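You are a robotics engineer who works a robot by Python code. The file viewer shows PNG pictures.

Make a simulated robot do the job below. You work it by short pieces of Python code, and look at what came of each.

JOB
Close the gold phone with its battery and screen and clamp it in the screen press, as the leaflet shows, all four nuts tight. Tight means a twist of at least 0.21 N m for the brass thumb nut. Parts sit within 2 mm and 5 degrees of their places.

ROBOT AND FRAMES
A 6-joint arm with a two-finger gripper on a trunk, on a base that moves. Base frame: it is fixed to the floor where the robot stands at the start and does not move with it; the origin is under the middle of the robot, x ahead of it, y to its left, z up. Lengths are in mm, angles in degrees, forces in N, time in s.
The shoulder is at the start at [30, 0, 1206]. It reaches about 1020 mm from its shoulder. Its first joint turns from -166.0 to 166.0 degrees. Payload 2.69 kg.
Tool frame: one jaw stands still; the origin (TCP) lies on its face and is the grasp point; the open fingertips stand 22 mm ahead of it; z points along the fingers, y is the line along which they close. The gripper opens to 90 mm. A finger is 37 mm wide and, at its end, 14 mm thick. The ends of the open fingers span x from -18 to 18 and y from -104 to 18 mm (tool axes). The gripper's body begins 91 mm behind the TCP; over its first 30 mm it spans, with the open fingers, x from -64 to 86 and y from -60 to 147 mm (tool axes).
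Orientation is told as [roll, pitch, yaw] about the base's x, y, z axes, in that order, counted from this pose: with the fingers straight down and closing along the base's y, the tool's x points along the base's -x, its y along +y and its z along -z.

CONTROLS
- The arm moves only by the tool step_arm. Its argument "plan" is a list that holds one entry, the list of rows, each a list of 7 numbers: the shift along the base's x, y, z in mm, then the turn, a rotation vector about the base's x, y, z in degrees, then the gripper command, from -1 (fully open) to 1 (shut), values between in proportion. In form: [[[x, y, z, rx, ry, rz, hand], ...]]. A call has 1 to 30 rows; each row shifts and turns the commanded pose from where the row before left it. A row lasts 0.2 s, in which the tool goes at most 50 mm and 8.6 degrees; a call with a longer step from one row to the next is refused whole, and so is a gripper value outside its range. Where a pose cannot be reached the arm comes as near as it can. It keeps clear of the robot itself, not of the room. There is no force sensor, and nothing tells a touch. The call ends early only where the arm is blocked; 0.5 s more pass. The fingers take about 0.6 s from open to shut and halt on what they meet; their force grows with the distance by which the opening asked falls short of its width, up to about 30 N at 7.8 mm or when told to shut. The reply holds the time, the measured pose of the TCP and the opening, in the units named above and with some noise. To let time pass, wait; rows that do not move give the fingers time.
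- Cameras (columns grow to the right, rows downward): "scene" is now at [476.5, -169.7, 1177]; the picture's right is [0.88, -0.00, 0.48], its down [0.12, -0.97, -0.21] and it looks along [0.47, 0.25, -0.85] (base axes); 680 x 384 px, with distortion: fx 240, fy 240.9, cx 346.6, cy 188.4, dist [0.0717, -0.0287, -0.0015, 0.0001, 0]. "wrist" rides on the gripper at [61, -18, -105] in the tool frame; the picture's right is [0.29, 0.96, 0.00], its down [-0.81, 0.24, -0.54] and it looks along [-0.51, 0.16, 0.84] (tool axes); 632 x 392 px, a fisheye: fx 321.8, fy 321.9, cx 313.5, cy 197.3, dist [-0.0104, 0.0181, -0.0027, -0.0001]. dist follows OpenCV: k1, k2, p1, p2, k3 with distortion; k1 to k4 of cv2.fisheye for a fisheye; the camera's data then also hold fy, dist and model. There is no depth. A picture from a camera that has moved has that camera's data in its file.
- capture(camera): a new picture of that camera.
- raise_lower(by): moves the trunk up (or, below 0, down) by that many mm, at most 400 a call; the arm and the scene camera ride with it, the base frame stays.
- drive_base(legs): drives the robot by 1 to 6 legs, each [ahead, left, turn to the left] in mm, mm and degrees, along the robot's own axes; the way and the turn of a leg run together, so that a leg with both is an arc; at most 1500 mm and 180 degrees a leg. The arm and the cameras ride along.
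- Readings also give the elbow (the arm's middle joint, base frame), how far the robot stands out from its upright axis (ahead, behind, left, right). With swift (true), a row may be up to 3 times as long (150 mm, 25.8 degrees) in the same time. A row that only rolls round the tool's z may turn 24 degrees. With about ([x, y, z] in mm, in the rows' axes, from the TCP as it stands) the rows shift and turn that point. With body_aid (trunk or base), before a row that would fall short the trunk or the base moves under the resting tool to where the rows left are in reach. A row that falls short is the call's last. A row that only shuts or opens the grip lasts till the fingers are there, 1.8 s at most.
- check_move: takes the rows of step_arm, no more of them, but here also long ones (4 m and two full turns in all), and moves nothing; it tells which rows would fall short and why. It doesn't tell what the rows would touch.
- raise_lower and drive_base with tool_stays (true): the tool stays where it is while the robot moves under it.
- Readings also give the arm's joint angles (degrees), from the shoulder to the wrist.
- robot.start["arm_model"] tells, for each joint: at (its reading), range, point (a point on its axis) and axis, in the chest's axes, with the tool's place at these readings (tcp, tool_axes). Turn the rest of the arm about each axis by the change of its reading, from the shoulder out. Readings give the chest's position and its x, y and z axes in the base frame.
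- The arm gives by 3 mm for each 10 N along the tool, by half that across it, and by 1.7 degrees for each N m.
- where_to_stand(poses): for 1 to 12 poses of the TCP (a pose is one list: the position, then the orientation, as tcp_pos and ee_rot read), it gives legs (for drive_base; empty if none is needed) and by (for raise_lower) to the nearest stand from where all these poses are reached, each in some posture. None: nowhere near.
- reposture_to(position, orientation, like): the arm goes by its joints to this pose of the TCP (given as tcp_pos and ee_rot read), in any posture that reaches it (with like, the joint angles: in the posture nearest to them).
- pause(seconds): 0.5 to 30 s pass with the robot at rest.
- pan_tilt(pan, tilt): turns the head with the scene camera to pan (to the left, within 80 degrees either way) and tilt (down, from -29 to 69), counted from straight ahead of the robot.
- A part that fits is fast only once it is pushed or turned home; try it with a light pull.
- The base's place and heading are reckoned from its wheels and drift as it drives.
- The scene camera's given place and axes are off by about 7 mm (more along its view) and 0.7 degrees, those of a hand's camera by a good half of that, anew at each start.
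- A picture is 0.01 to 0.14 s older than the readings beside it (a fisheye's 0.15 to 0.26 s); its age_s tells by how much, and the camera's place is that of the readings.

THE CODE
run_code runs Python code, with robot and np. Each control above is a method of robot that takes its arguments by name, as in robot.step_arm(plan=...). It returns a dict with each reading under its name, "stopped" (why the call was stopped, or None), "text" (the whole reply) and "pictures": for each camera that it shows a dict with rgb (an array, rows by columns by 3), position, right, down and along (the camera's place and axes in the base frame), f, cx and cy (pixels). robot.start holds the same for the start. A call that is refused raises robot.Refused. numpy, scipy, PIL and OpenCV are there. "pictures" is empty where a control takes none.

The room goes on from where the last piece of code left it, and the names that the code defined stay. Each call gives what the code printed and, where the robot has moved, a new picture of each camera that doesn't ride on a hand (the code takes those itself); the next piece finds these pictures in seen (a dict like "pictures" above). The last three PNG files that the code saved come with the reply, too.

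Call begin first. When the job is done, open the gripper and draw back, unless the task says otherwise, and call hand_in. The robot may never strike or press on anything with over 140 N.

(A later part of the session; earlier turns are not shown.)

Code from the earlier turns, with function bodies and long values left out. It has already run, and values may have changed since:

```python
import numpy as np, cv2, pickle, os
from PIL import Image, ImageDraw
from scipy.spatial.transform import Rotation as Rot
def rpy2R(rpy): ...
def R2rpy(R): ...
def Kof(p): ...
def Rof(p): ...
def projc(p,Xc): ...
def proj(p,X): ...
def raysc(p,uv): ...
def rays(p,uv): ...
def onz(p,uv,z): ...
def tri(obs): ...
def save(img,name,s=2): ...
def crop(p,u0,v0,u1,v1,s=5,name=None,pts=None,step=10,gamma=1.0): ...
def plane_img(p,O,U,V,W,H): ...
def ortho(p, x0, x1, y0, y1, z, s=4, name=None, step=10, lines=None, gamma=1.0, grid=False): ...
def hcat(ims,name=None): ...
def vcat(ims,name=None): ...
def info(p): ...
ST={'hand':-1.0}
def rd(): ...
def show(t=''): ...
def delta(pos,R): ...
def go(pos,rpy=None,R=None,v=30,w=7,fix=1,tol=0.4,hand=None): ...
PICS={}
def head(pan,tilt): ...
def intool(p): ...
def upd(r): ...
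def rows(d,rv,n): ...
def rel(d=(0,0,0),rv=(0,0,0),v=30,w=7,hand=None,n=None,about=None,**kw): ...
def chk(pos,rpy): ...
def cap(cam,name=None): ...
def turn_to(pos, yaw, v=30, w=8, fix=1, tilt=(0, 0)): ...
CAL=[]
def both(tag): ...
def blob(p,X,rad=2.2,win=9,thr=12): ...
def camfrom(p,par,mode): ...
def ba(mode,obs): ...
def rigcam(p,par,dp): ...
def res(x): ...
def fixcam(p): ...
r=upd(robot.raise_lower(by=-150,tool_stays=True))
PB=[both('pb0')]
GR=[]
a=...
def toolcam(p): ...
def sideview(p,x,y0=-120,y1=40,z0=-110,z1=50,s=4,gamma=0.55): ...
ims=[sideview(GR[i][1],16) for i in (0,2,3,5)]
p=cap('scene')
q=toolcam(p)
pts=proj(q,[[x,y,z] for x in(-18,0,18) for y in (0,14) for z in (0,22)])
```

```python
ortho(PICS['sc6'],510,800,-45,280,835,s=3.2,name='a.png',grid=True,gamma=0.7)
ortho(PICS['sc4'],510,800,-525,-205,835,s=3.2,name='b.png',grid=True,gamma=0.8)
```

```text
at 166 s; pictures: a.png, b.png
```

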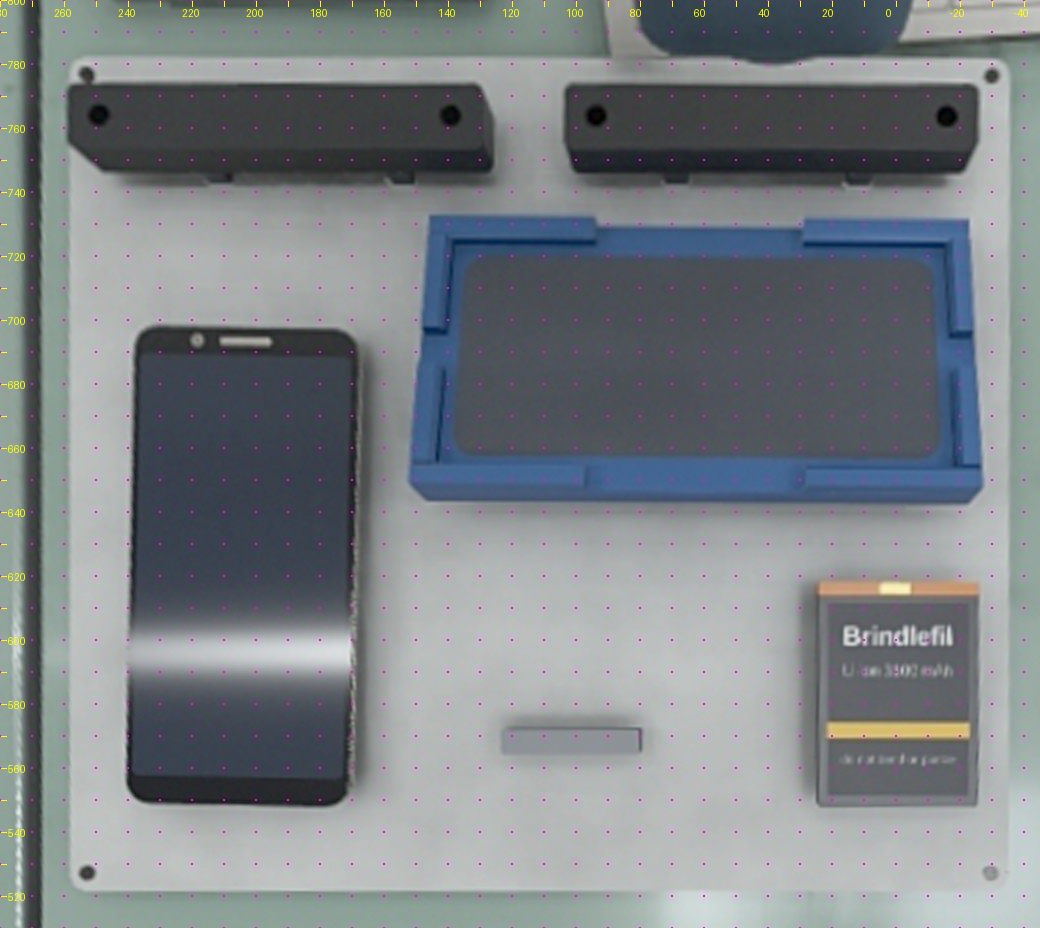

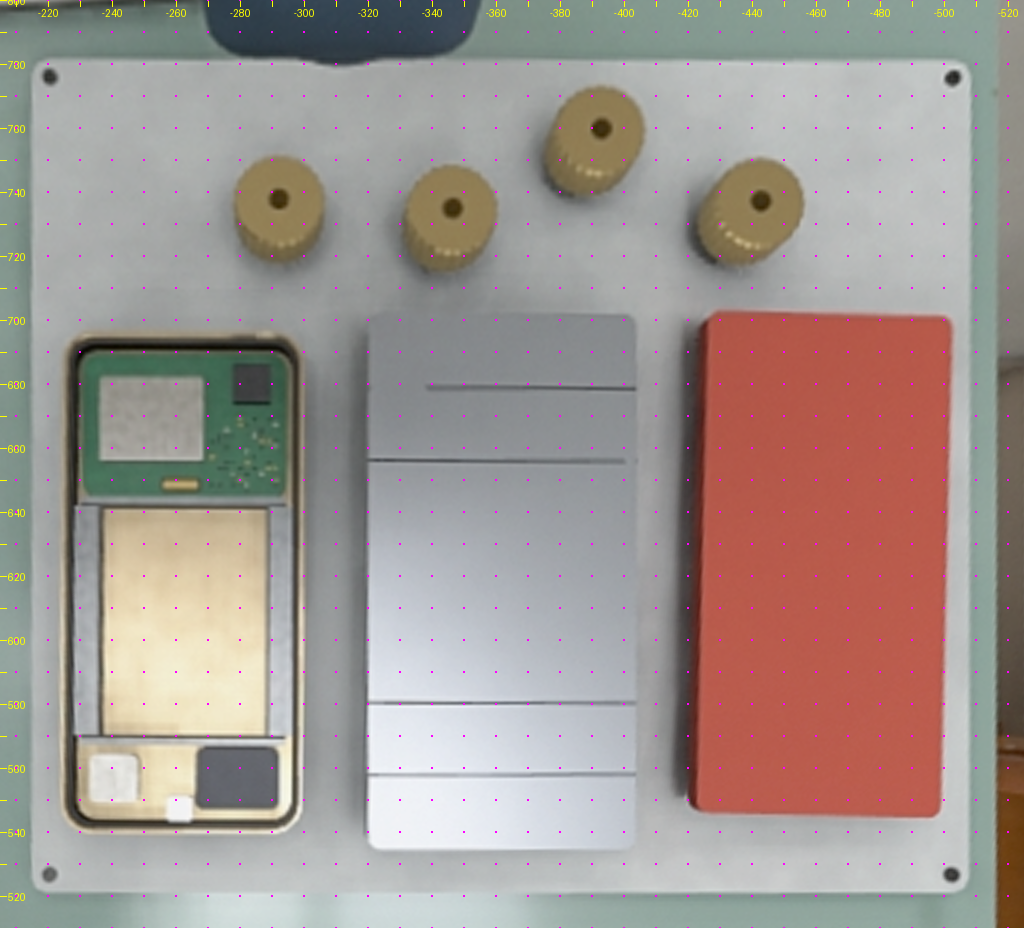

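```python
src4 = r'''
from scipy.optimize import least_squares
from scipy import ndimage as ndi
from matplotlib.path import Path as _P
'''
try:
    exec(src4); HAVE_MPL=True
except Exception as ex: print(ex)
src4 = r'''
from scipy.optimize import least_squares
from scipy import ndimage as ndi
def Rz(a): return Rot.from_euler('z',a,degrees=True).as_matrix()
def edge_find(p,X,T,srch,pol=None,minG=3.0,sig=None):
    uv=proj(p,X); t=proj(p,X+T*0.3)-uv; t/=np.linalg.norm(t,axis=1)[:,None]+1e-9
    n=np.stack([-t[:,1],t[:,0]],1)
    H,W=p['rgb'].shape[:2]
    if 'fl' not in p: p['fl']=np.sqrt(p['rgb'].astype(np.float32)/255)*255
    s=np.arange(-srch-2,srch+2.01,0.25)
    prof=0
    for o in(-1.5,-0.75,0,0.75,1.5):
        q=(uv[:,None,:]+n[:,None,:]*s[None,:,None]+o*t[:,None,:]).astype(np.float32)
        prof=prof+cv2.remap(p['fl'],q[...,0],q[...,1],cv2.INTER_CUBIC,borderMode=cv2.BORDER_REPLICATE)/5
    g=ndi.gaussian_filter1d(prof,2.0 if p['cam']=='scene' else 3.5,axis=1,order=1,mode='nearest')*4
    G=np.linalg.norm(g,axis=2)/1.732 if pol is None else np.maximum(pol(g,n,uv),0)
    pk=np.zeros_like(G,bool); pk[:,1:-1]=(G[:,1:-1]>=G[:,:-2])&(G[:,1:-1]>G[:,2:])
    sc=G*pk*np.exp(-0.5*(s/(sig or srch*0.8))**2)*(np.abs(s)<=srch)
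    k=np.clip(sc.argmax(1),1,len(s)-2); i=np.arange(len(k))
    a,b,c=G[i,k-1],G[i,k],G[i,k+1]; off=s[k]+0.25*np.clip((a-c)/(2*(a-2*b+c)-1e-9),-1,1)
    ok=(sc.max(1)>0)&(b>minG)&(uv[:,0]>4)&(uv[:,0]<W-5)&(uv[:,1]>4)&(uv[:,1]<H-5)&((X-p['position'])@p['along']>5)
    if 'mask' in p: ok&=~p['mask'][np.clip(uv[:,1].astype(int),0,H-1),np.clip(uv[:,0].astype(int),0,W-1)]
    return uv+n*off[:,None],n,ok,b
def seg(a,b,step=3.0,n=None):
    a=np.asarray(a,float); b=np.asarray(b,float); L=np.linalg.norm(b-a)
    if n is None: n=max(2,int(L/step))
    f=(np.arange(n)+.5)/n
    return a+f[:,None]*(b-a), np.tile((b-a)/L,(n,1))
def cat(L): return np.concatenate([l[0] for l in L]),np.concatenate([l[1] for l in L])
def fit(model,par,free,views,srch=(5,3,2,1.5),prior=None,vshift=0.0,minG=3.0,verbose=True,pol=None):
    par=dict(par); sh=np.zeros((len(views),3)); p0=dict(par)
    for sr in srch:
        data=[]; ref=dict(par)
        for j,p in enumerate(views):
            X,T=model(par,p,ref); q,n,ok,G=edge_find(p,X+sh[j],T,sr,minG=minG,pol=pol); data.append((q[ok],n[ok],ok))
        nf=len(free)
        def res(x):
            pp=dict(par); pp.update(zip(free,x[:nf])); out=[]
            S=x[nf:].reshape(-1,3) if vshift else sh
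            for j,p in enumerate(views):
                q,n,ok=data[j]
                if ok.sum()==0: continue
                X,T=model(pp,p,ref); out.append(((proj(p,X[ok]+S[j])-q)*n).sum(1))
            if vshift: out.append((S/vshift).ravel()*1.0)
            if prior: out.append(np.array([(pp[k]-p0[k])/s for k,s in prior.items()]))
            return np.concatenate(out)
        x0=np.array([par[k] for k in free]+(list(sh.ravel()) if vshift else []),float)
        s=least_squares(res,x0,loss='cauchy',f_scale=max(0.4,sr/4),max_nfev=25)
        par.update(zip(free,s.x[:nf]))
        if vshift: sh=s.x[nf:].reshape(-1,3)
    N=sum(d[2].sum() for d in data); e=np.abs(s.fun[:N])
    if verbose: print({k:round(float(v),2) for k,v in par.items() if k in free},'n',[int(d[2].sum()) for d in data],'med %.2f'%np.median(e),'in %.2f'%np.mean(e<0.7),('shift '+str(np.round(sh,1).tolist())) if vshift and verbose>1 else '')
    par['_sh']=sh
    return par
def overlay(model,par,p,s=3,pad=15,gamma=0.7,sh=0,maxw=None):
    X,T=model(par,p,par); uv=proj(p,X+sh); H,W=p['rgb'].shape[:2]
    u0,v0=np.maximum(uv.min(0)-pad,0).astype(int); u1,v1=np.minimum(uv.max(0)+pad,[W,H]).astype(int)
    img=(255*(p['rgb']/255.)**gamma).astype(np.uint8)
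    if maxw: s=min(maxw/(u1-u0),maxw/(v1-v0))
    im=Image.fromarray(img).crop((u0,v0,u1,v1)).resize((int((u1-u0)*s),int((v1-v0)*s)),Image.BICUBIC); d=ImageDraw.Draw(im)
    for u,v in uv:
        x=(u-u0+.5)*s; y=(v-v0+.5)*s; d.rectangle([x-1,y-1,x,y],fill=(255,0,255))
    return im
def poseof(a):
    return np.array([a['x'],a['y'],a['z']]), Rot.from_euler('xyz',[a.get('rx',0),a.get('ry',0),a['yaw']],degrees=True).as_matrix()
def box(a,p,ref):
    # origin in the middle of the top face; silhouette edges (or top edges if a['top'])
    c,R=poseof(a); c0,R0_=poseof(ref); cam=R0_.T@(p['position']-c0); L,W,h,r=a['L']/2,a['W']/2,a['h'],a.get('r',5); out=[]
    for ax,sg in((0,1),(0,-1),(1,1),(1,-1)):
        if (ax,sg) in a.get('skip',()): continue
        e0=(ref['L'],ref['W'])[ax]/2; o0=(ref['W'],ref['L'])[ax]/2-r
        e=(L,W)[ax]; facing=cam[ax]*sg>e0
        zs=[0] if (a.get('top') or not facing) else ([-h,0] if a.get('both') else [-h])
        for z in zs:
            A=[0,0,z]; B=[0,0,z]; A[ax]=B[ax]=sg*e; A[1-ax]=-o0; B[1-ax]=o0
            out.append(seg(A,B,n=max(3,int(2*o0/a.get('step',3)))))
    X,T=cat(out); return X@R.T+c,T@R.T
def ring(c,r,n=24):
    t=np.arange(n)*2*np.pi/n
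    return np.asarray(c,float)+r*np.stack([np.cos(t),np.sin(t),0*t],1), np.stack([-np.sin(t),np.cos(t),0*t],1)
def fingermask(p):
    g=p['rgb'].astype(int); H,W=g.shape[:2]
    m=np.zeros((H,W),np.uint8); q=dict(p); t,Rc=intool(p); q['position']=t; q['right'],q['down'],q['along']=Rc.T
    def hull(P):
        P=np.array(P,float); P=P[(P-t)@q['along']>3]
        if len(P)>2: cv2.fillConvexPoly(m,cv2.convexHull(np.clip(proj(q,P),-2000,2000).astype(np.int32)),1)
    hull([[x,y,z] for x in(-19,19) for y in(0,17) for z in(23,10,0,-15,-30)])
    hull([[x,y,z] for x in(-22,22) for y in(0,24) for z in(-28,-40,-50,-60,-70,-80)])
    th=np.arcsin((45-p['w'])/88.6); c,s=np.cos(th),np.sin(th)
    for rg,hw in(((108,95,85,75),15),((75,60,45,30),18),((30,15,0),22)):
        hull([[x,-45+b*c+a*s,-84+a*c-b*s] for x in(-hw,hw) for a in rg for b in(-22,7)])
    p['mask']=cv2.dilate(m,np.ones((5,5),np.uint8))>0
    return p
'''
open('lib4.py','w').write(src4); exec(src4)
for p in CAL: fingermask(p)
SV=[p for p in CAL if p['cam']=='scene']
def near(c,maxd=260,views=None):
    out=[]
    for p in (views or SV):
        uv=proj(p,c)[0]
        if np.linalg.norm(p['position']-c)<maxd and 40<uv[0]<640 and 20<uv[1]<360: out.append(p)
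    return out
PARTS={}
init={'pad':dict(x=622,y=-461,z=835,yaw=-1,L=155,W=76,h=3,r=5),
'plate':dict(x=618,y=-362,z=838,yaw=0,L=164,W=82,h=6,r=6),
'phone':dict(x=618,y=-262.5,z=838,yaw=0,L=152,W=72,h=8,r=10),
'screen':dict(x=623,y=203,z=835,yaw=1,L=148,W=68,h=2,r=8),
'bat':dict(x=583,y=0,z=837,yaw=0,L=68,W=50,h=4,r=2),
'mould':dict(x=688,y=61,z=839,yaw=90,L=168,W=84,h=8,r=3),
'bar1':dict(x=761,y=39,z=843,yaw=90,L=126,W=20,h=12,r=3),
'bar2':dict(x=761,y=189,z=843,yaw=90,L=126,W=20,h=12,r=3)}
ims=[]
for k,a in init.items():
    vs=near(poseof(a)[0]); print(k,end=' ')
    PARTS[k]=fit(box,a,['x','y','z','yaw','L','W','h'],vs,vshift=0.5)
    j=int(np.argmin([np.linalg.norm(p['position']-poseof(a)[0]) for p in vs]))
    ims.append(overlay(box,PARTS[k],vs[j],maxw=460,sh=PARTS[k]['_sh'][j]))
vcat([hcat(ims[i:i+3]) for i in (0,3,6)],'a.png')
```

```text
No module named 'matplotlib'
pad {'x': 623.53, 'y': -460.71, 'z': 837.23, 'yaw': -1.31, 'L': 154.52, 'W': 75.38, 'h': 4.7} n [138, 76] med 0.09 in 1.00 
plate {'x': 617.72, 'y': -360.27, 'z': 839.81, 'yaw': -0.06, 'L': 163.86, 'W': 81.93, 'h': 0.36} n [131, 99, 128, 140, 123, 84, 132, 80, 116] med 0.10 in 0.98 
phone {'x': 617.49, 'y': -262.38, 'z': 837.83, 'yaw': -0.16, 'L': 151.47, 'W': 71.65, 'h': -0.62} n [120, 120, 120, 120, 120, 120, 119, 68] med 0.08 in 0.97 
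screen {'x': 623.84, 'y': 205.73, 'z': 834.76, 'yaw': -1.13, 'L': 149.18, 'W': 67.68, 'h': 11.9} n [122, 121] med 0.09 in 0.98 
bat {'x': 582.93, 'y': -0.2, 'z': 835.8, 'yaw': -0.02, 'L': 69.75, 'W': 50.4, 'h': 3.03} n [72, 65, 72, 72, 49, 72, 72, 72, 72, 72] med 0.10 in 0.98 
mould {'x': 687.54, 'y': 61.83, 'z': 834.94, 'yaw': 89.62, 'L': 172.37, 'W': 89.8, 'h': -2.04} n [140, 131, 140, 125, 159, 112, 80] med 0.11 in 0.84 
bar1 {'x': 758.41, 'y': 39.71, 'z': 841.95, 'yaw': 89.99, 'L': 125.52, 'W': 19.4, 'h': 10.52} n [86, 83] med 0.06 in 0.98 
bar2 {'x': 758.55, 'y': 190.47, 'z': 843.8, 'yaw': 90.03, 'L': 123.61, 'W': 19.15, 'h': 12.31} n [78, 86] med 0.07 in 0.99
at 166 s; pictures: a.png
```

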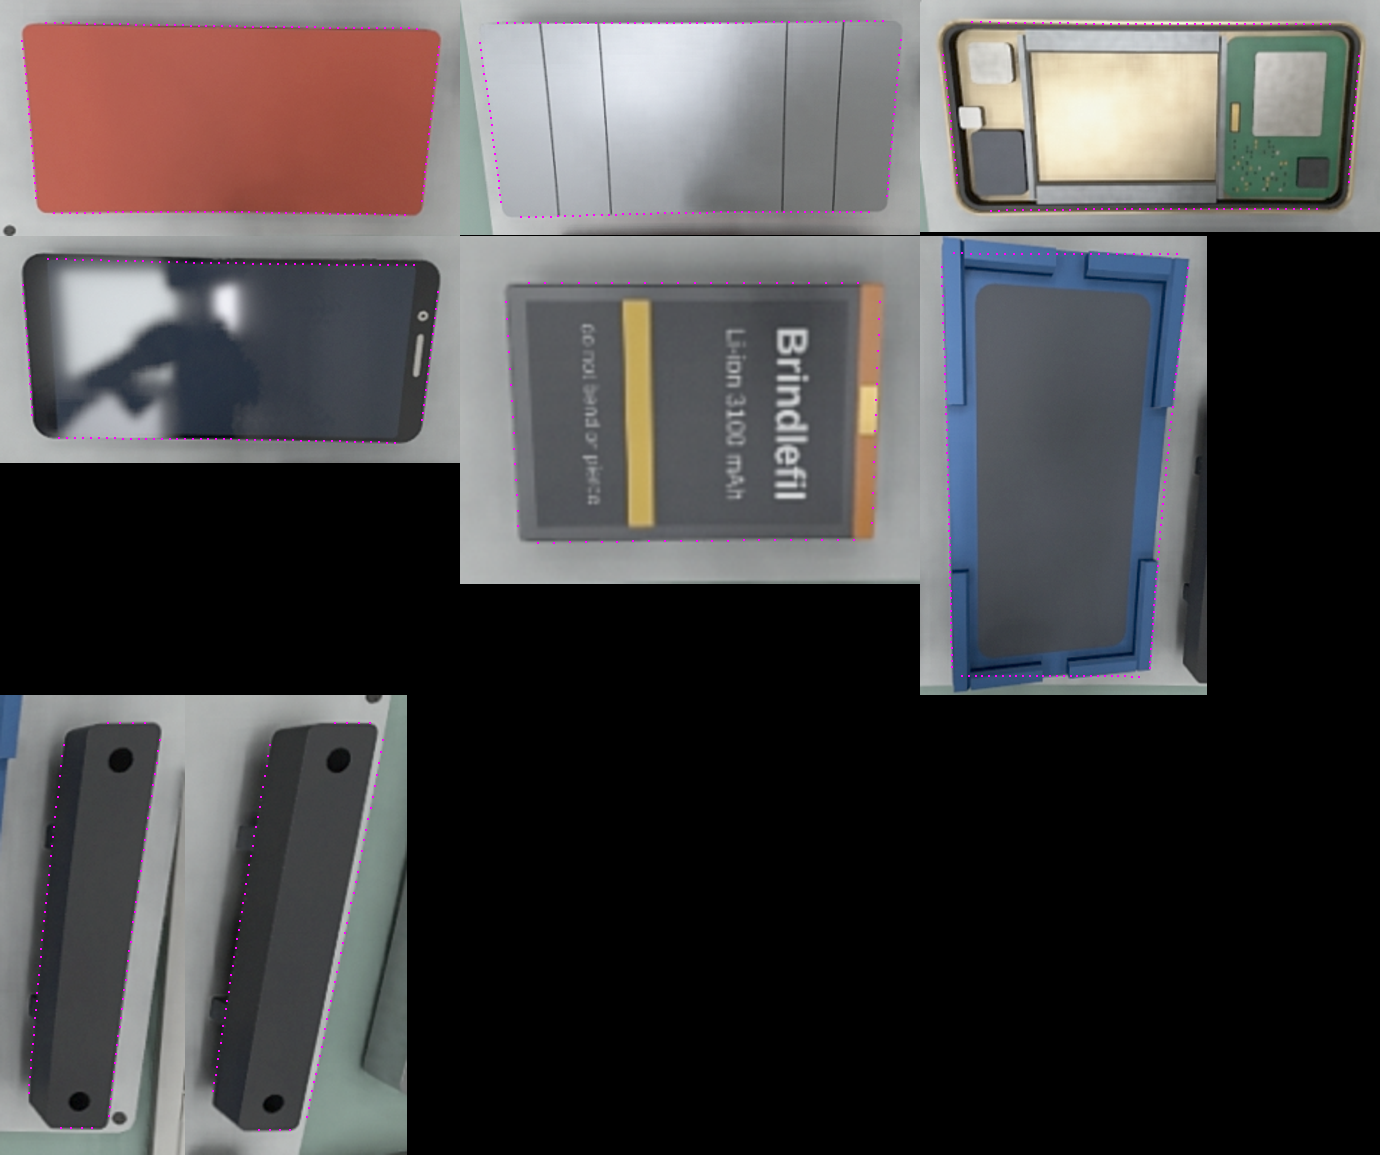

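```python
OB={}
go([690,-150,900],[0,0,0],fix=0); head(0,-15)
go([690,-200,862],[0,0,0],fix=0); OB['m1']=cap('scene'); print(OB['m1']['position'])
go([600,-60,900],[0,0,0],fix=0); head(-35,0)
go([530,-60,875],[0,0,0],fix=0); OB['m2']=cap('scene'); print(OB['m2']['position'],ST['q'])
go([530,60,875],[0,0,0],fix=0); OB['m3']=cap('scene')
head(0,10); go([640,-100,900],[0,0,0],fix=0)
g=lambda p:(255*(p['rgb']/255.)**0.7).astype(np.uint8)
save(g(OB['m1']),'a.png',2); save(g(OB['m2']),'b.png',2)
```

```text
[696.47 -63.12 940.18]
[590.31  51.71 967.19] [1.2, 10.8, 0.0, 146.9, 0.2, 22.2, -1.5]
at 180 s; pictures: scene, a.png, b.png
```

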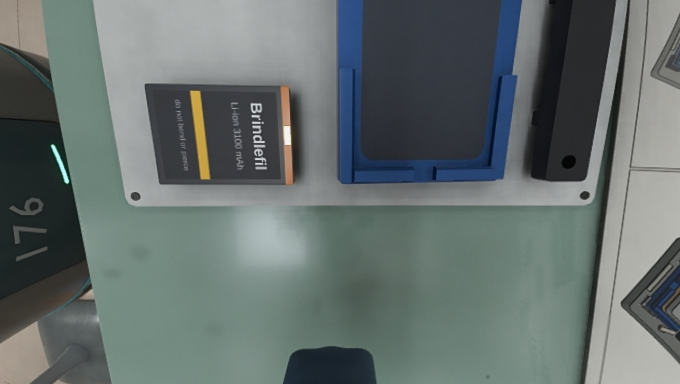

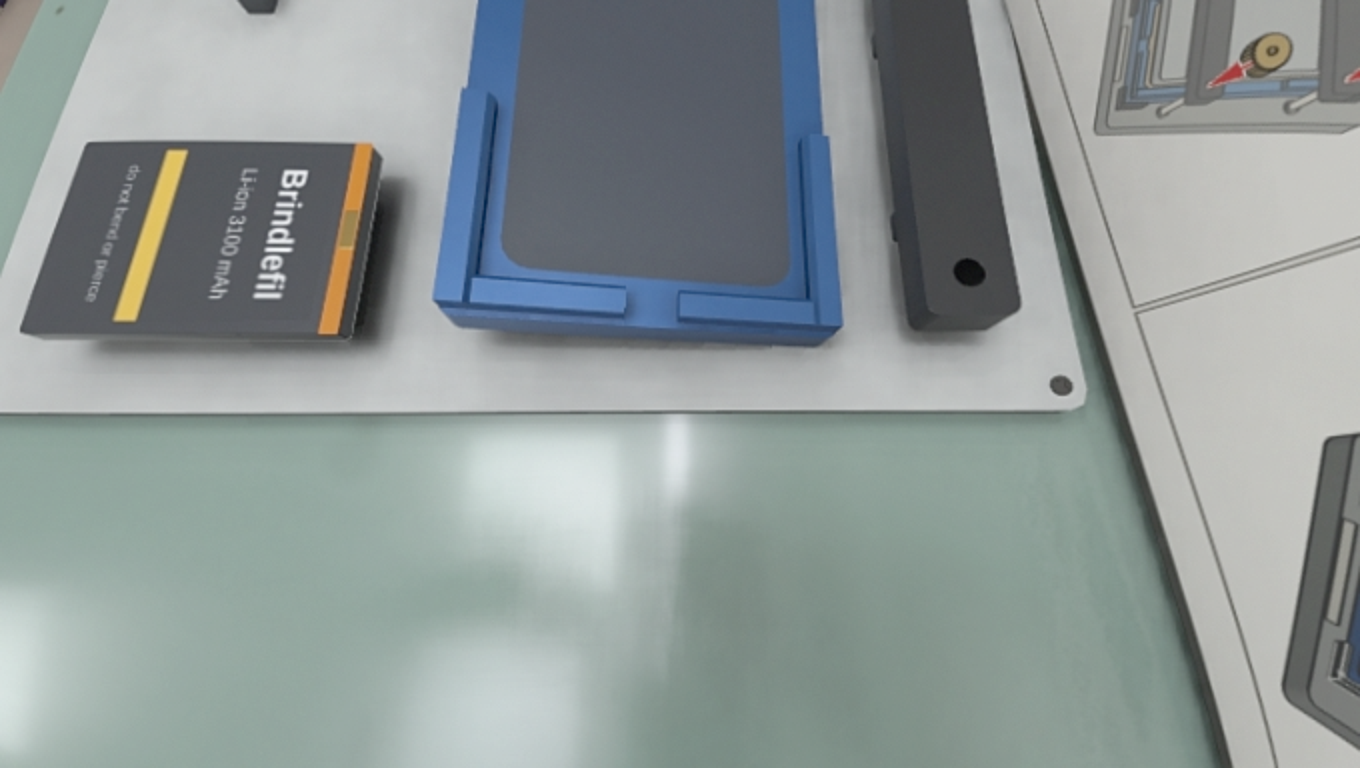

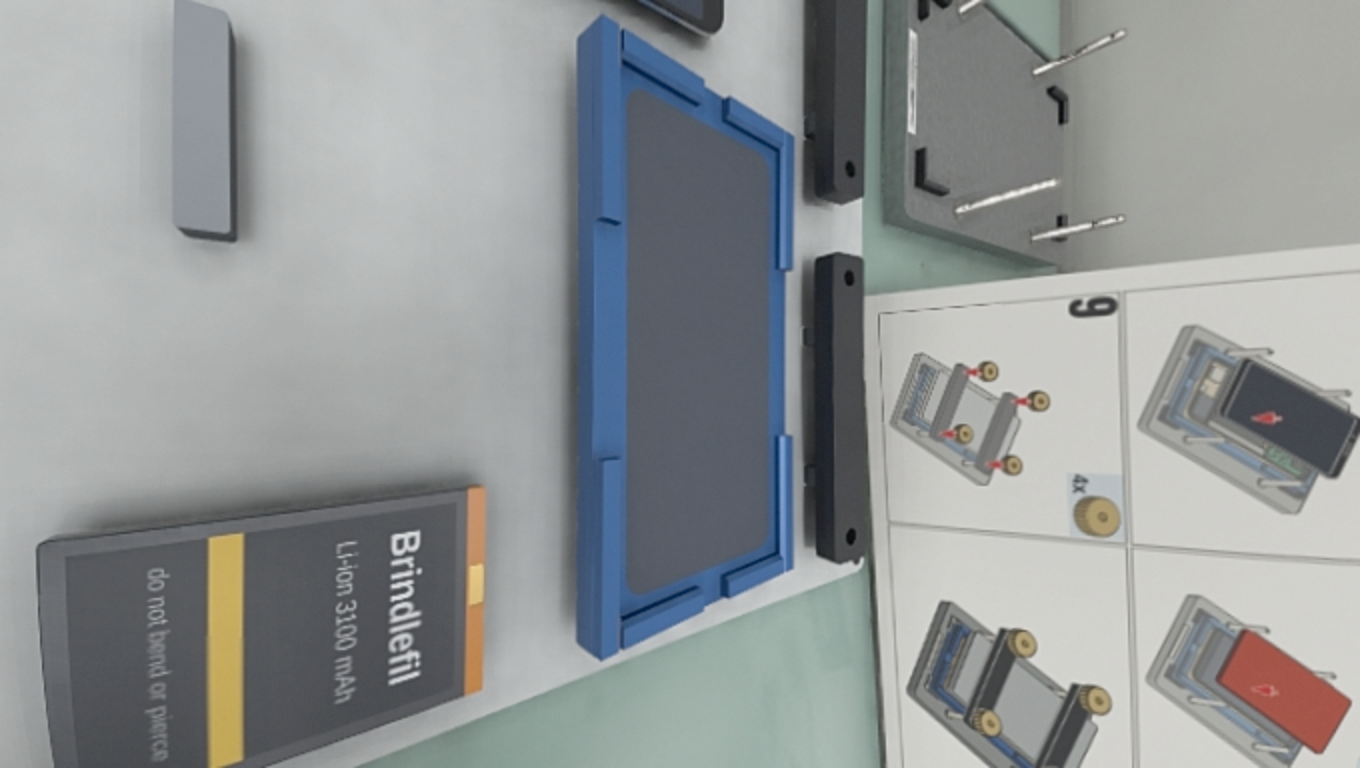

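```python
src5=r'''
def mould(a,p,ref):
    # origin: middle of the floor; hw wall height, h slab thickness
    c,R=poseof(a); c0,R0_=poseof(ref); cam=R0_.T@(p['position']-c0); out=[]
    L,W=a['L']/2,a['W']/2; l,w=a['Ll']/2,a['Wl']/2; parts=a.get('use','ol')
    for sg in(1,-1):
        if 'l' in parts:
            out.append(seg([-60,sg*w,a['zl']],[60,sg*w,a['zl']],n=30)); out.append(seg([sg*l,-22,a['zl']],[sg*l,22,a['zl']],n=14))
        if 'o' in parts:
            if cam[1]*sg>ref['W']/2: out.append(seg([-78,sg*W,-a['h']],[78,sg*W,-a['h']],n=40))
            else:
                out+= [seg([-78,sg*W,a['hw']],[-42,sg*W,a['hw']],n=10),seg([42,sg*W,a['hw']],[78,sg*W,a['hw']],n=10),seg([-24,sg*W,0],[24,sg*W,0],n=14)]
            if cam[0]*sg>ref['L']/2: out.append(seg([sg*L,-38,-a['h']],[sg*L,38,-a['h']],n=20))
            else:
                out+= [seg([sg*L,-39,a['hw']],[sg*L,-12,a['hw']],n=9),seg([sg*L,12,a['hw']],[sg*L,39,a['hw']],n=9)]
    X,T=cat(out); return X@R.T+c,T@R.T
'''
open('lib5.py','w').write(src5); exec(src5)
for p in OB.values(): fingermask(p)
a=dict(x=687.5,y=61.8,z=838,yaw=89.6,L=167,W=85,Ll=148,Wl=66,zl=0,hw=5,h=7)
vs=near(poseof(a)[0])+list(OB.values())
a=fit(mould,dict(a,use='l'),['x','y','z','yaw','Ll','Wl'],vs,srch=(6,4,2),vshift=0.5)
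a=fit(mould,dict(a,use='ol'),['x','y','z','yaw','L','W','Ll','Wl','hw','h'],vs,srch=(6,4,3,2),vshift=0.5,verbose=2)
PARTS['mould']=a
hcat([overlay(mould,a,vs[j],maxw=700,sh=a['_sh'][j]) for j in (-3,-2)],'a.png')
ortho(OB['m3'],790,1030,100,300,832,s=4,name='b.png',grid=True,gamma=0.7)
```

```text
{'x': 686.92, 'y': 61.27, 'z': 843.07, 'yaw': 89.61, 'Ll': 149.6, 'Wl': 64.41} n [86, 68, 69, 78, 85, 83, 39, 41, 82, 49] med 0.11 in 0.83 
{'x': 686.67, 'y': 62.02, 'z': 842.42, 'yaw': 89.61, 'L': 167.02, 'W': 84.33, 'Ll': 152.28, 'Wl': 64.94, 'hw': 5.22, 'h': 12.26} n [179, 129, 144, 169, 186, 163, 112, 77, 170, 108] med 0.31 in 0.74 shift [[-1.3, 0.0, -0.9], [0.0, -0.2, 0.7], [-0.2, -1.0, -0.1], [-0.3, -0.4, 0.1], [0.3, 2.1, 0.1], [-0.5, 0.2, -2.7], [0.6, 0.1, 0.1], [0.0, 1.3, -0.1], [1.5, 0.2, -0.1], [1.2, -0.1, -0.5]]
at 180 s; pictures: a.png, b.png
```

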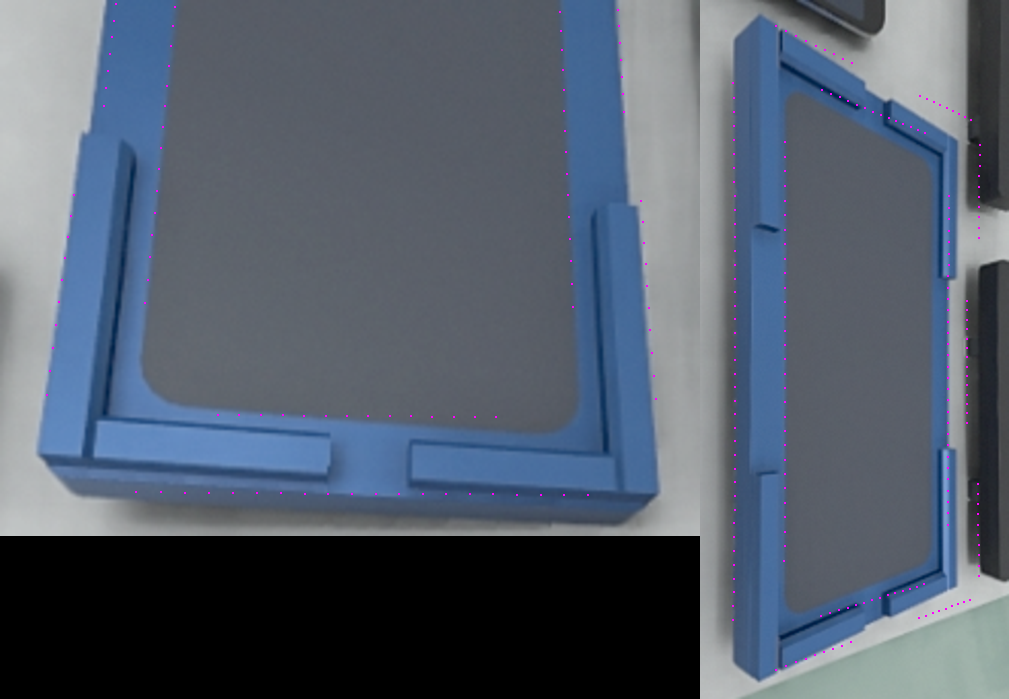

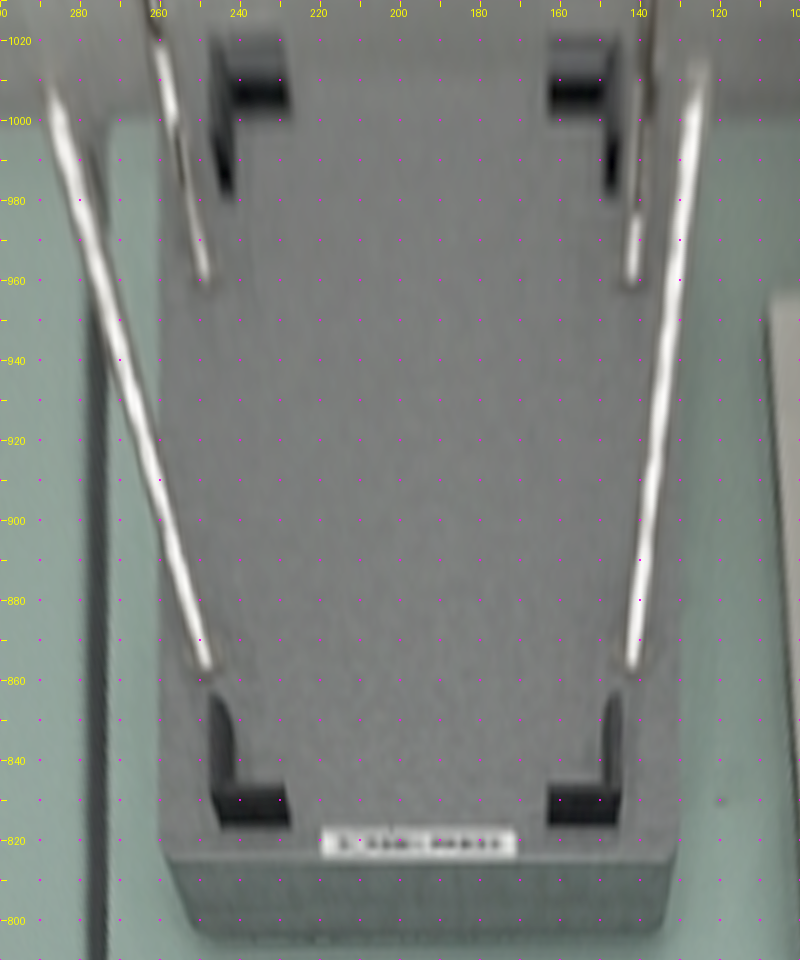

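```python
h2=lambda u,v:((u+.5)/2-.5,(v+.5)/2-.5)
for a_,b_ in [((433,299),(600,659)),((843,324),(793,568)),((460,327),(577,641))]:
    print(tri([(OB['m1'],h2(*a_)),(OB['m2'],h2(*b_))]))
blue=lambda g,n,uv: np.abs(g[...,2]-g[...,0])
a=dict(x=686.7,y=61.8,z=836,yaw=89.6,L=167,W=86,Ll=146,Wl=65,zl=0,hw=4,h=6)
a=fit(mould,dict(a,use='l'),['x','y','z','yaw','Ll','Wl'],vs,srch=(8,5,3,2),vshift=0.3,pol=blue,verbose=2)
a=fit(mould,dict(a,use='ol'),['x','y','z','yaw','L','W','Ll','Wl','hw','h'],vs,srch=(8,5,3,2),vshift=0.3,verbose=2,pol=blue)
PARTS['mould']=a
hcat([overlay(mould,a,vs[j],maxw=600,sh=a['_sh'][j]) for j in (-3,-2)],'a.png')
```

```text
(array([644.6 , -21.54, 848.43]), [[0.4, -0.3], [-0.2, 0.3]])
(array([731.77, -22.13, 835.49]), [[-0.2, 0.2], [0.1, -0.1]])
(array([643.77, -22.38, 835.  ]), [[0.2, -0.1], [-0.1, 0.2]])
{'x': 687.05, 'y': 61.78, 'z': 841.42, 'yaw': 89.62, 'Ll': 145.95, 'Wl': 63.7} n [88, 72, 83, 86, 85, 80, 62, 39, 85, 55] med 0.13 in 0.82 shift [[0.1, 0.8, -2.2], [-0.0, 0.1, -0.0], [2.6, -1.4, -8.9], [-0.1, 0.0, 0.9], [0.1, 1.1, 2.9], [-0.5, -0.1, -1.1], [7.9, -3.7, -14.1], [-0.0, -3.4, 2.7], [1.0, -0.0, -0.0], [8.5, -2.1, -14.4]]
{'x': 686.87, 'y': 62.21, 'z': 843.64, 'yaw': 89.61, 'L': 170.33, 'W': 85.75, 'Ll': 147.75, 'Wl': 63.65, 'hw': 0.95, 'h': 8.65} n [190, 178, 190, 169, 181, 141, 89, 83, 136, 78] med 0.24 in 0.78 shift [[0.1, -0.5, -4.2], [2.0, -0.0, -9.4], [1.7, -0.6, -8.9], [0.0, 0.1, -1.2], [0.2, -0.1, 0.0], [-0.4, 0.1, -3.2], [-1.3, 1.0, 0.9], [-0.3, -0.8, -0.4], [-0.0, 0.1, 0.2], [-0.5, 0.8, -0.0]]
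at 180 s; pictures: a.png
```

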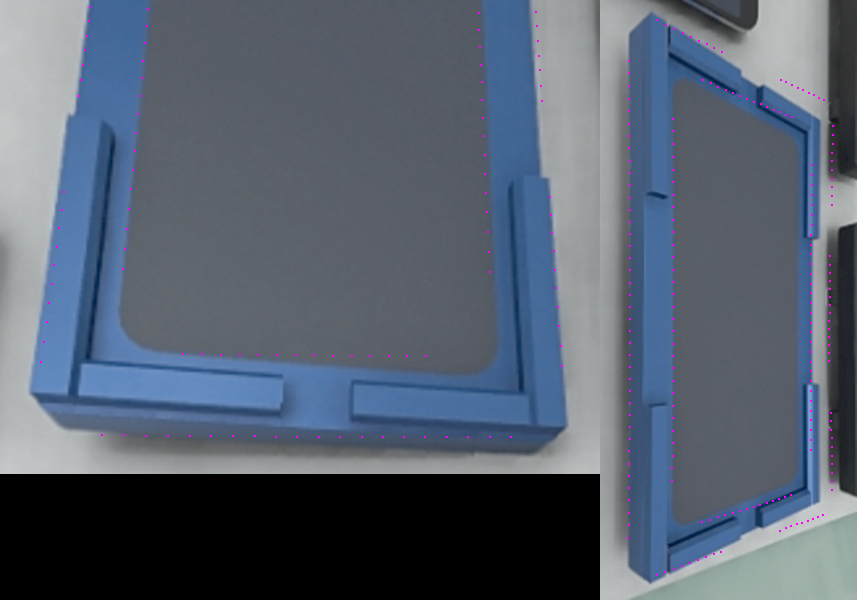

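```python
a=dict(x=687,y=61.8,z=837,yaw=89.6,rx=8.4,ry=0,L=167,W=88,Ll=146,Wl=65,zl=0,hw=5,h=8)
F6=['x','y','z','yaw','rx','ry']
a=fit(mould,dict(a,use='ol'),F6+['L','W','Ll','Wl','hw','h'],vs,srch=(5,3,2,1.5),vshift=0.3,verbose=2,pol=blue)
PARTS['mould']=a
ims=[overlay(mould,a,vs[j],maxw=600,sh=a['_sh'][j]) for j in (-3,-2)]
hcat(ims,'a.png')
ALLS=SV+list(OB.values())
ims=[]
for k in ['screen','bat','bar1','bar2','pad','plate']:
    a=dict(init[k],rx=0,ry=0)
    if k=='screen': a.update(x=623.8,y=204.5,z=834,L=150,W=70,yaw=-1.1,h=2.5)
    if k=='plate': a.update(PARTS[k]); a['h']=8
    v_=near(poseof(a)[0],300,ALLS); print(k,end=' ')
    PARTS[k]=fit(box,a,F6+['L','W','h'],v_,vshift=0.3)
    if k=='screen': ims=[overlay(box,PARTS[k],v_[j],maxw=450,sh=PARTS[k]['_sh'][j]) for j in range(len(v_))]
vcat([hcat(ims[i:i+3]) for i in range(0,len(ims),3)],'b.png')
```

```text
{'x': 688.2, 'y': 62.05, 'z': 838.04, 'yaw': 89.61, 'rx': 8.93, 'ry': 0.0, 'L': 168.42, 'W': 88.88, 'Ll': 147.25, 'Wl': 67.47, 'hw': 3.47, 'h': 8.23} n [195, 198, 198, 198, 198, 187, 127, 82, 198, 113] med 0.11 in 0.98 shift [[0.0, 0.3, -0.1], [-0.3, -0.1, -0.0], [-0.2, -0.5, -0.0], [0.2, -0.3, -0.4], [0.1, 0.2, 0.2], [0.0, -0.1, 0.1], [-0.9, 0.1, 0.7], [-0.0, 0.1, -0.1], [0.3, -0.1, -0.1], [-0.3, 0.0, 0.1]]
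screen {'x': 623.67, 'y': 205.28, 'z': 833.92, 'yaw': -1.14, 'L': 149.98, 'W': 70.02, 'h': 0.3, 'rx': -0.16, 'ry': 0.06} n [123, 102, 124, 124, 123, 114, 121] med 0.10 in 0.97 
bat {'x': 583.07, 'y': -0.71, 'z': 835.72, 'yaw': -0.07, 'L': 70.08, 'W': 50.44, 'h': 0.28, 'rx': 1.53, 'ry': -0.09} n [74, 74, 74, 74, 74, 60, 74, 50, 74, 74, 74, 41, 73, 74, 72, 60] med 0.13 in 0.95 
bar1 {'x': 757.83, 'y': 39.76, 'z': 841.88, 'yaw': 89.87, 'L': 125.46, 'W': 19.99, 'h': 9.22, 'rx': -2.0, 'ry': 0.2} n [86, 55, 86, 86, 81, 59, 74, 57] med 0.10 in 0.96 
bar2 {'x': 758.32, 'y': 189.68, 'z': 842.05, 'yaw': 90.01, 'L': 125.2, 'W': 19.33, 'h': 10.38, 'rx': 0.83, 'ry': 0.03} n [54, 73, 86, 84] med 0.08 in 0.97 
pad {'x': 623.57, 'y': -460.93, 'z': 836.64, 'yaw': -1.34, 'L': 155.82, 'W': 76.39, 'h': -0.95, 'rx': -0.03, 'ry': 0.04} n [140, 140, 140, 76] med 0.08 in 1.00 
plate {'x': 617.74, 'y': -360.33, 'z': 839.76, 'yaw': -0.05, 'L': 164.02, 'W': 81.45, 'h': 8.53, 'rx': -0.31, 'ry': -0.01} n [132, 98, 128, 140, 107, 81, 132, 80, 116] med 0.10 in 0.99
at 180 s; pictures: a.png, b.png
```

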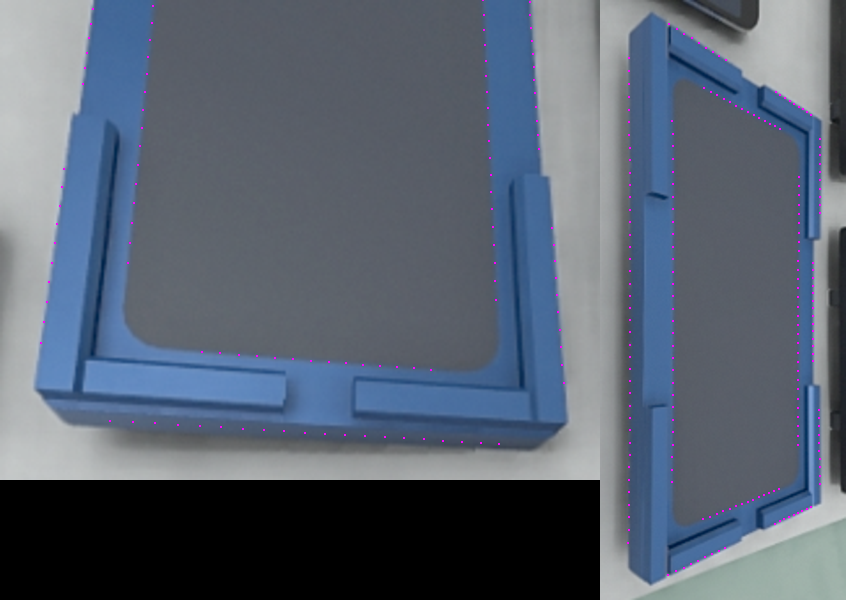

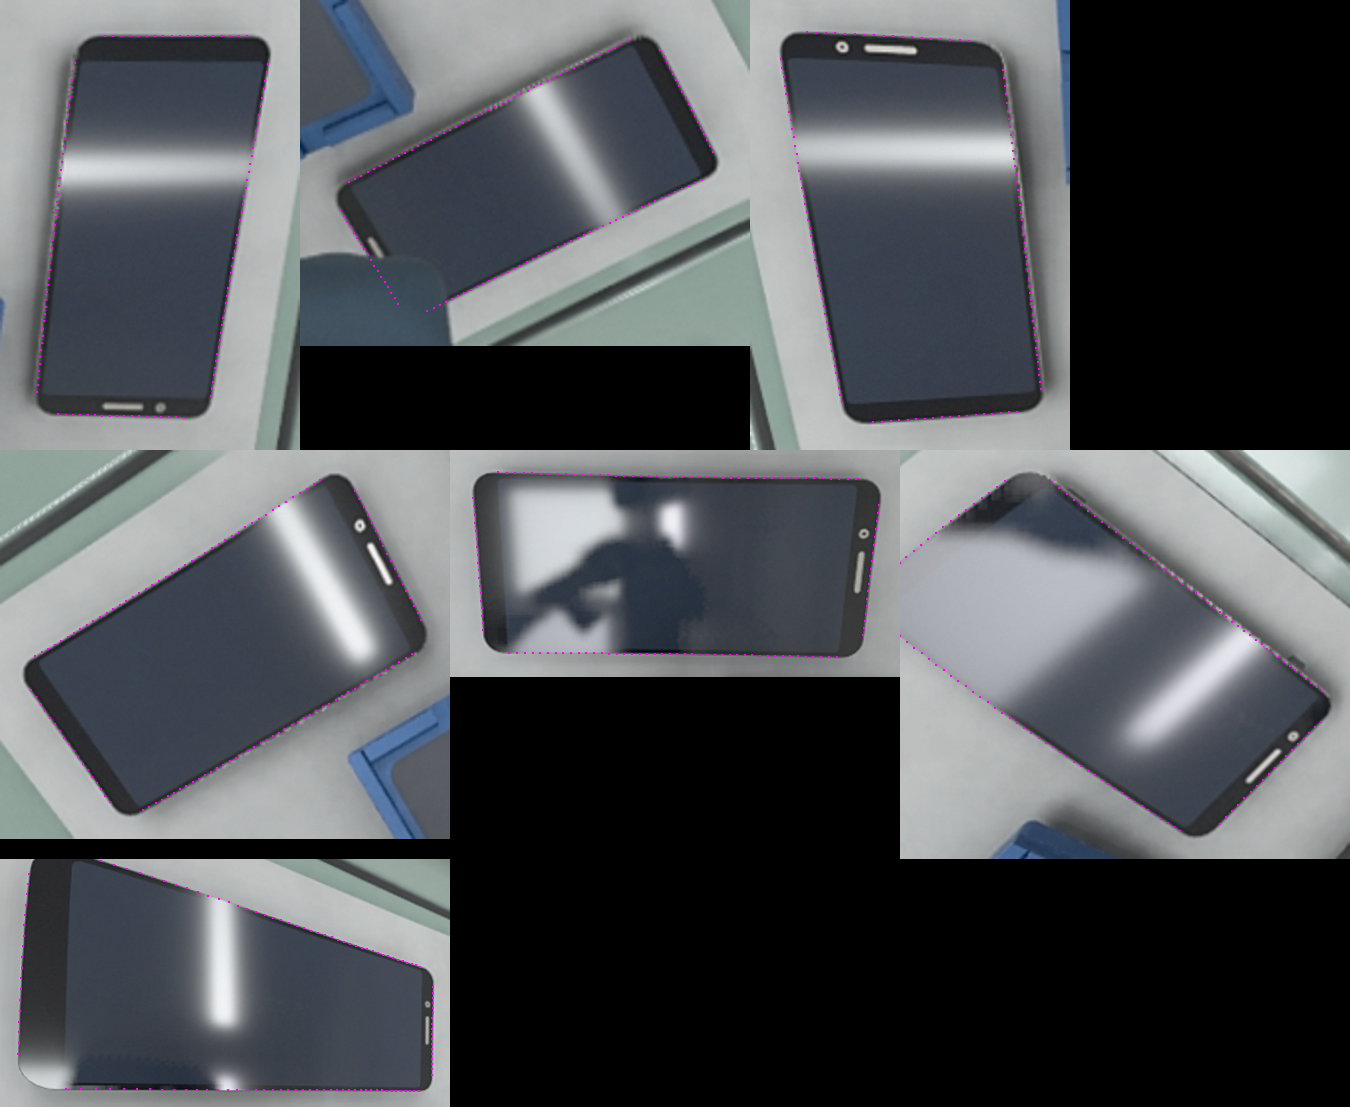

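```python
head(0,20)
rel(hand=-1,n=3)
go([650,-85,880],[0,0,0]); go([650,-85,852],[0,0,0],fix=2); show()
z0=ST['pos'][2]; rec=[]
for i in range(1,17):
    rel([0,0,-1],n=1); rec.append((z0-i,*ST['pos'],*ST['rpy'])); print(np.round(rec[-1],2))
    if ST['pos'][2]-(z0-i)>3.5: break
a=cap('scene'); b=cap('wrist')
print(intool(a)[0], a['raw']['position'])
rel([0,0,15]); show()
hcat([Image.fromarray(a['rgb']),Image.fromarray(b['rgb'])],'a.png')
```

```text
pos [649.18 -85.26 852.2 ] rpy [-0.1  0.  -0.1] w 90.0 q [4.1, 25.0, 0.0, 128.2, 0.0, 26.7, -3.9] t 185.8
[851.2  649.81 -83.65 851.6   -0.1    0.    -0.1 ]
[850.2  649.69 -83.73 851.8   -0.1    0.    -0.1 ]
[849.2  649.61 -85.14 849.5   -0.1    0.    -0.1 ]
[848.2  649.59 -83.71 847.9   -0.1    0.    -0.1 ]
[847.2  650.47 -84.39 847.7   -0.1    0.    -0.1 ]
[846.2  650.37 -84.37 847.8   -0.1    0.    -0.1 ]
[845.2  649.39 -84.69 845.5   -0.1    0.    -0.1 ]
[844.2  649.65 -84.43 843.7   -0.1    0.    -0.1 ]
[843.2  649.63 -84.53 842.4   -0.1    0.    -0.1 ]
[842.2  649.49 -84.71 842.4   -0.1    0.    -0.1 ]
[841.2  648.83 -82.94 841.7   -0.1    0.    -0.1 ]
[840.2  648.83 -82.94 841.7   -0.1    0.    -0.1 ]
[839.2  648.83 -82.94 841.7   -0.1    0.    -0.1 ]
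[838.2  648.83 -82.94 841.7   -0.1    0.    -0.1 ]
[837.2  648.83 -82.94 841.7   -0.1    0.    -0.1 ]
[ -7.32  78.42 -68.18] [649.85  -3.81 904.2 ]
 pos [650.36 -83.45 851.9 ] rpy [-0.1  0.  -0.1] w 90.0 q [4.0, 24.9, 0.0, 128.1, 0.0, 26.8, -3.9] t 193.2
at 193 s; pictures: scene, a.png
```

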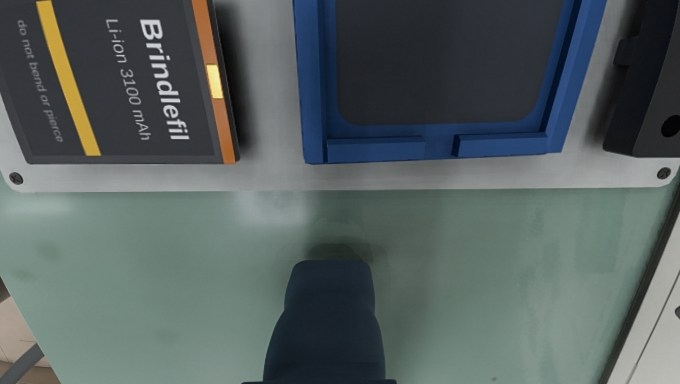

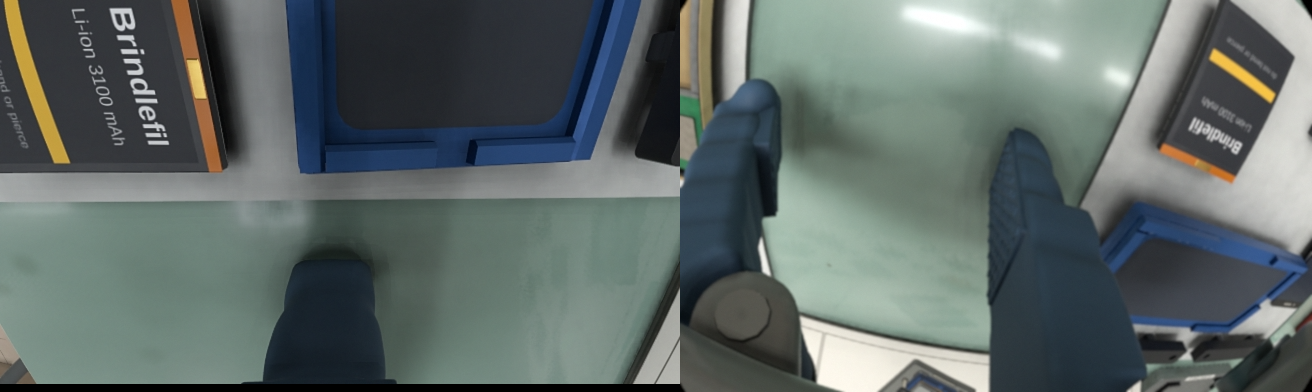

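```python
head(0,10)
go([660,-60,900],[0,0,0],fix=0)
def mpos(p):
    # true camera place from the mould, taken as fixed
    a=fit(mould,PARTS['mould'],['x','y','z'],[fingermask(p)],srch=(4,2,1.5),pol=blue,verbose=False)
    return p['position']-(poseof(a)[0]-poseof(PARTS['mould'])[0])
cmd=np.zeros(3); rec=[]
for d in [(0,0,0)]+[(0,.6,0)]*4+[(0,-.6,0)]*4+[(.6,0,0)]*3+[(-.6,0,0)]*3+[(0,0,-1)]*3+[(0,0,1)]*3:
    rel(d,n=1); cmd+=d; p=cap('scene'); rec.append((cmd.copy(),mpos(p),ST['pos'].copy(),p['position'].copy()))
m=[np.mean([r[i]-r[0] for r in rec],0) for i in range(4)]
for r_ in rec: print(r_[0],'true-cmd',r_[1]-r_[0]-m[1],'tcp-cmd',r_[2]-r_[0]-m[2],'cam-cmd',r_[3]-r_[0]-m[3])
print(m[3]-m[1])
```

```text
[0. 0. 0.] true-cmd [-0.26  0.76 -1.38] tcp-cmd [-0.06  1.78 -1.16] cam-cmd [-0.39  0.86 -1.3 ]
[0.  0.6 0. ] true-cmd [-0.33  0.16 -1.36] tcp-cmd [-0.08  1.08 -1.26] cam-cmd [-0.31  0.14 -1.3 ]
[0.  1.2 0. ] true-cmd [-0.39 -0.15 -1.18] tcp-cmd [-1.18  0.6  -0.86] cam-cmd [-0.5  0.6 -0.4]
[0.  1.8 0. ] true-cmd [-0.11  0.22 -0.46] tcp-cmd [ 0.37  0.61 -1.36] cam-cmd [ 0.52  1.02 -0.6 ]
[0.  2.4 0. ] true-cmd [ 0.43  0.4  -0.58] tcp-cmd [ 0.37  0.01 -1.36] cam-cmd [ 0.42  0.44 -0.6 ]
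[0.  1.8 0. ] true-cmd [-0.57  0.    0.16] tcp-cmd [-0.3  -0.18  0.44] cam-cmd [-0.84 -0.14  0.5 ]
[0.  1.2 0. ] true-cmd [-0.36  0.52  0.31] tcp-cmd [0.02 0.46 0.14] cam-cmd [0.18 0.46 0.3 ]
[0.  0.6 0. ] true-cmd [0.08 0.72 0.22] tcp-cmd [ 0.51 -0.06  0.34] cam-cmd [ 0.06 -0.04  0.2 ]
[ 0. -0.  0.] true-cmd [0.   0.62 0.11] tcp-cmd [0.43 0.66 0.24] cam-cmd [-0.03  0.58  0.1 ]
[ 0.6 -0.   0. ] true-cmd [-0.38  0.32  0.34] tcp-cmd [ 0.03 -0.91  1.64] cam-cmd [ 0.29 -0.42  1.  ]
[ 1.2 -0.   0. ] true-cmd [-0.23 -0.39  0.76] tcp-cmd [-1.59 -1.42  0.44] cam-cmd [-0.31 -0.42 -0.2 ]
[ 1.8 -0.   0. ] true-cmd [-0.06 -0.46  0.73] tcp-cmd [-0.53 -0.22  0.84] cam-cmd [ 0.31 -0.46  0.2 ]
[ 1.2 -0.   0. ] true-cmd [ 0.6  -0.47  0.04] tcp-cmd [ 0.64 -0.44 -0.16] cam-cmd [-0.21 -0.44 -0.1 ]
[ 0.6 -0.   0. ] true-cmd [ 0.43 -0.49 -0.02] tcp-cmd [ 1.34 -0.46 -0.16] cam-cmd [ 0.48 -0.46  0.  ]
[-0. -0.  0.] true-cmd [ 1.09 -0.5  -0.01] tcp-cmd [ 1.94 -0.46 -0.16] cam-cmd [ 1.08 -0.46 -0.  ]
[-0. -0. -1.] true-cmd [ 0.75 -0.5   0.86] tcp-cmd [-0.37 -0.81  0.54] cam-cmd [-0.05 -0.53  0.8 ]
[-0. -0. -2.] true-cmd [ 0.02 -0.52  1.2 ] tcp-cmd [-0.16  0.27  0.84] cam-cmd [ 0.04 -0.55  0.7 ]
[-0. -0. -3.] true-cmd [-0.05 -0.53  1.04] tcp-cmd [-0.71 -0.95  0.64] cam-cmd [ 0.04 -0.55  0.5 ]
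[-0. -0. -2.] true-cmd [-0.09 -0.55 -0.52] tcp-cmd [-0.81 -0.93 -0.36] cam-cmd [-0.05 -0.53 -0.5 ]
[-0. -0. -1.] true-cmd [-0.31  0.43 -0.04] tcp-cmd [0.17 0.41 0.94] cam-cmd [-0.37  0.45  0.4 ]
[-0. -0.  0.] true-cmd [-0.27  0.4  -0.21] tcp-cmd [-0.02  0.95 -0.16] cam-cmd [-0.37  0.45  0.3 ]
[-0.01 -0.02  0.22]
at 204 s; pictures: scene
```

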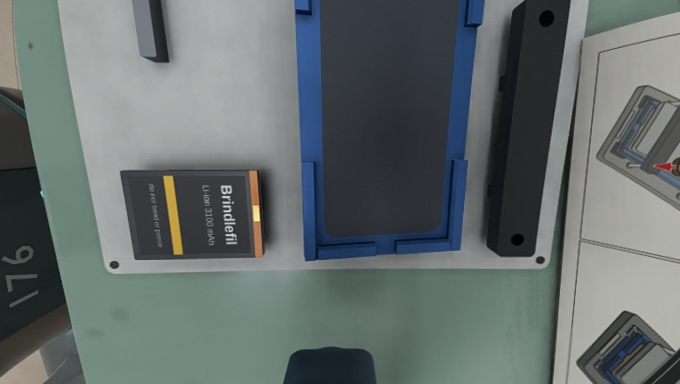

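```python
def hw(w): return 1-2*w/90
def touch(maxd=30,step=1.5,lag=3.0,dirn=(0,0,-1)):
    dirn=np.array(dirn,float); zs=[]; 
    for i in range(int(maxd/step)):
        rel(dirn*step,n=1); zs.append(ST['pos']@dirn)
        n=len(zs); e=np.array(zs)-step*np.arange(n)
        if n>=4 and np.median(e[:-2][-5:])-e[-1]>lag and zs[-1]-zs[-3]<step*0.9: return True
    return False
head(0,0)
def tipguess(w,phi):
    th=np.arcsin((45-w)/88.6)-np.radians(4); y=-45+103*np.sin(th); z=-84+103*np.cos(th); f=np.radians(phi)
    return max(-y*np.sin(f)+z*np.cos(f)+6,22*np.cos(f))
PROBE=[]
go([650,-75,900],[0,0,0],fix=0)
for w,phi in [(90,12),(90,22),(90,35),(72,22),(72,8),(50,3),(50,18),(27,0),(27,15),(6,0),(6,15)]:
    g_=819.7+tipguess(w,phi)
    rel(hand=hw(w),n=3); go([650,-75 if phi<30 else -85,g_+22],[phi,0,0],fix=0); go([650,-75 if phi<30 else -85,g_+9],[phi,0,0],fix=0)
    ok=touch(); PROBE.append((w,ST['w'],ST['rpy'][0],ST['pos'][2]-819.7)); print(ok,np.round(PROBE[-1],1),'guess',round(g_-819.7,1))
    rel([0,0,30])
```

```text
True [90.  90.  10.6 22.2] guess 28.3
True [90.  89.3 19.8 37.4] guess 45.5
True [90.  88.3 33.  58.2] guess 66.0
True [72.  71.2 21.1 41.3] guess 48.0
True [72.  71.4  7.1 23. ] guess 29.1
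True [50.  49.8  2.8 22.3] guess 27.2
True [50.  48.7 17.3 33.9] guess 41.2
True [27.  26.7  0.5 22.8] guess 24.1
True [27.  25.8 14.1 23.2] guess 31.5
True [ 6.   6.2  0.2 21.8] guess 22.0
True [ 6.   6.2 15.  22.4] guess 21.3
at 311 s; pictures: scene
```

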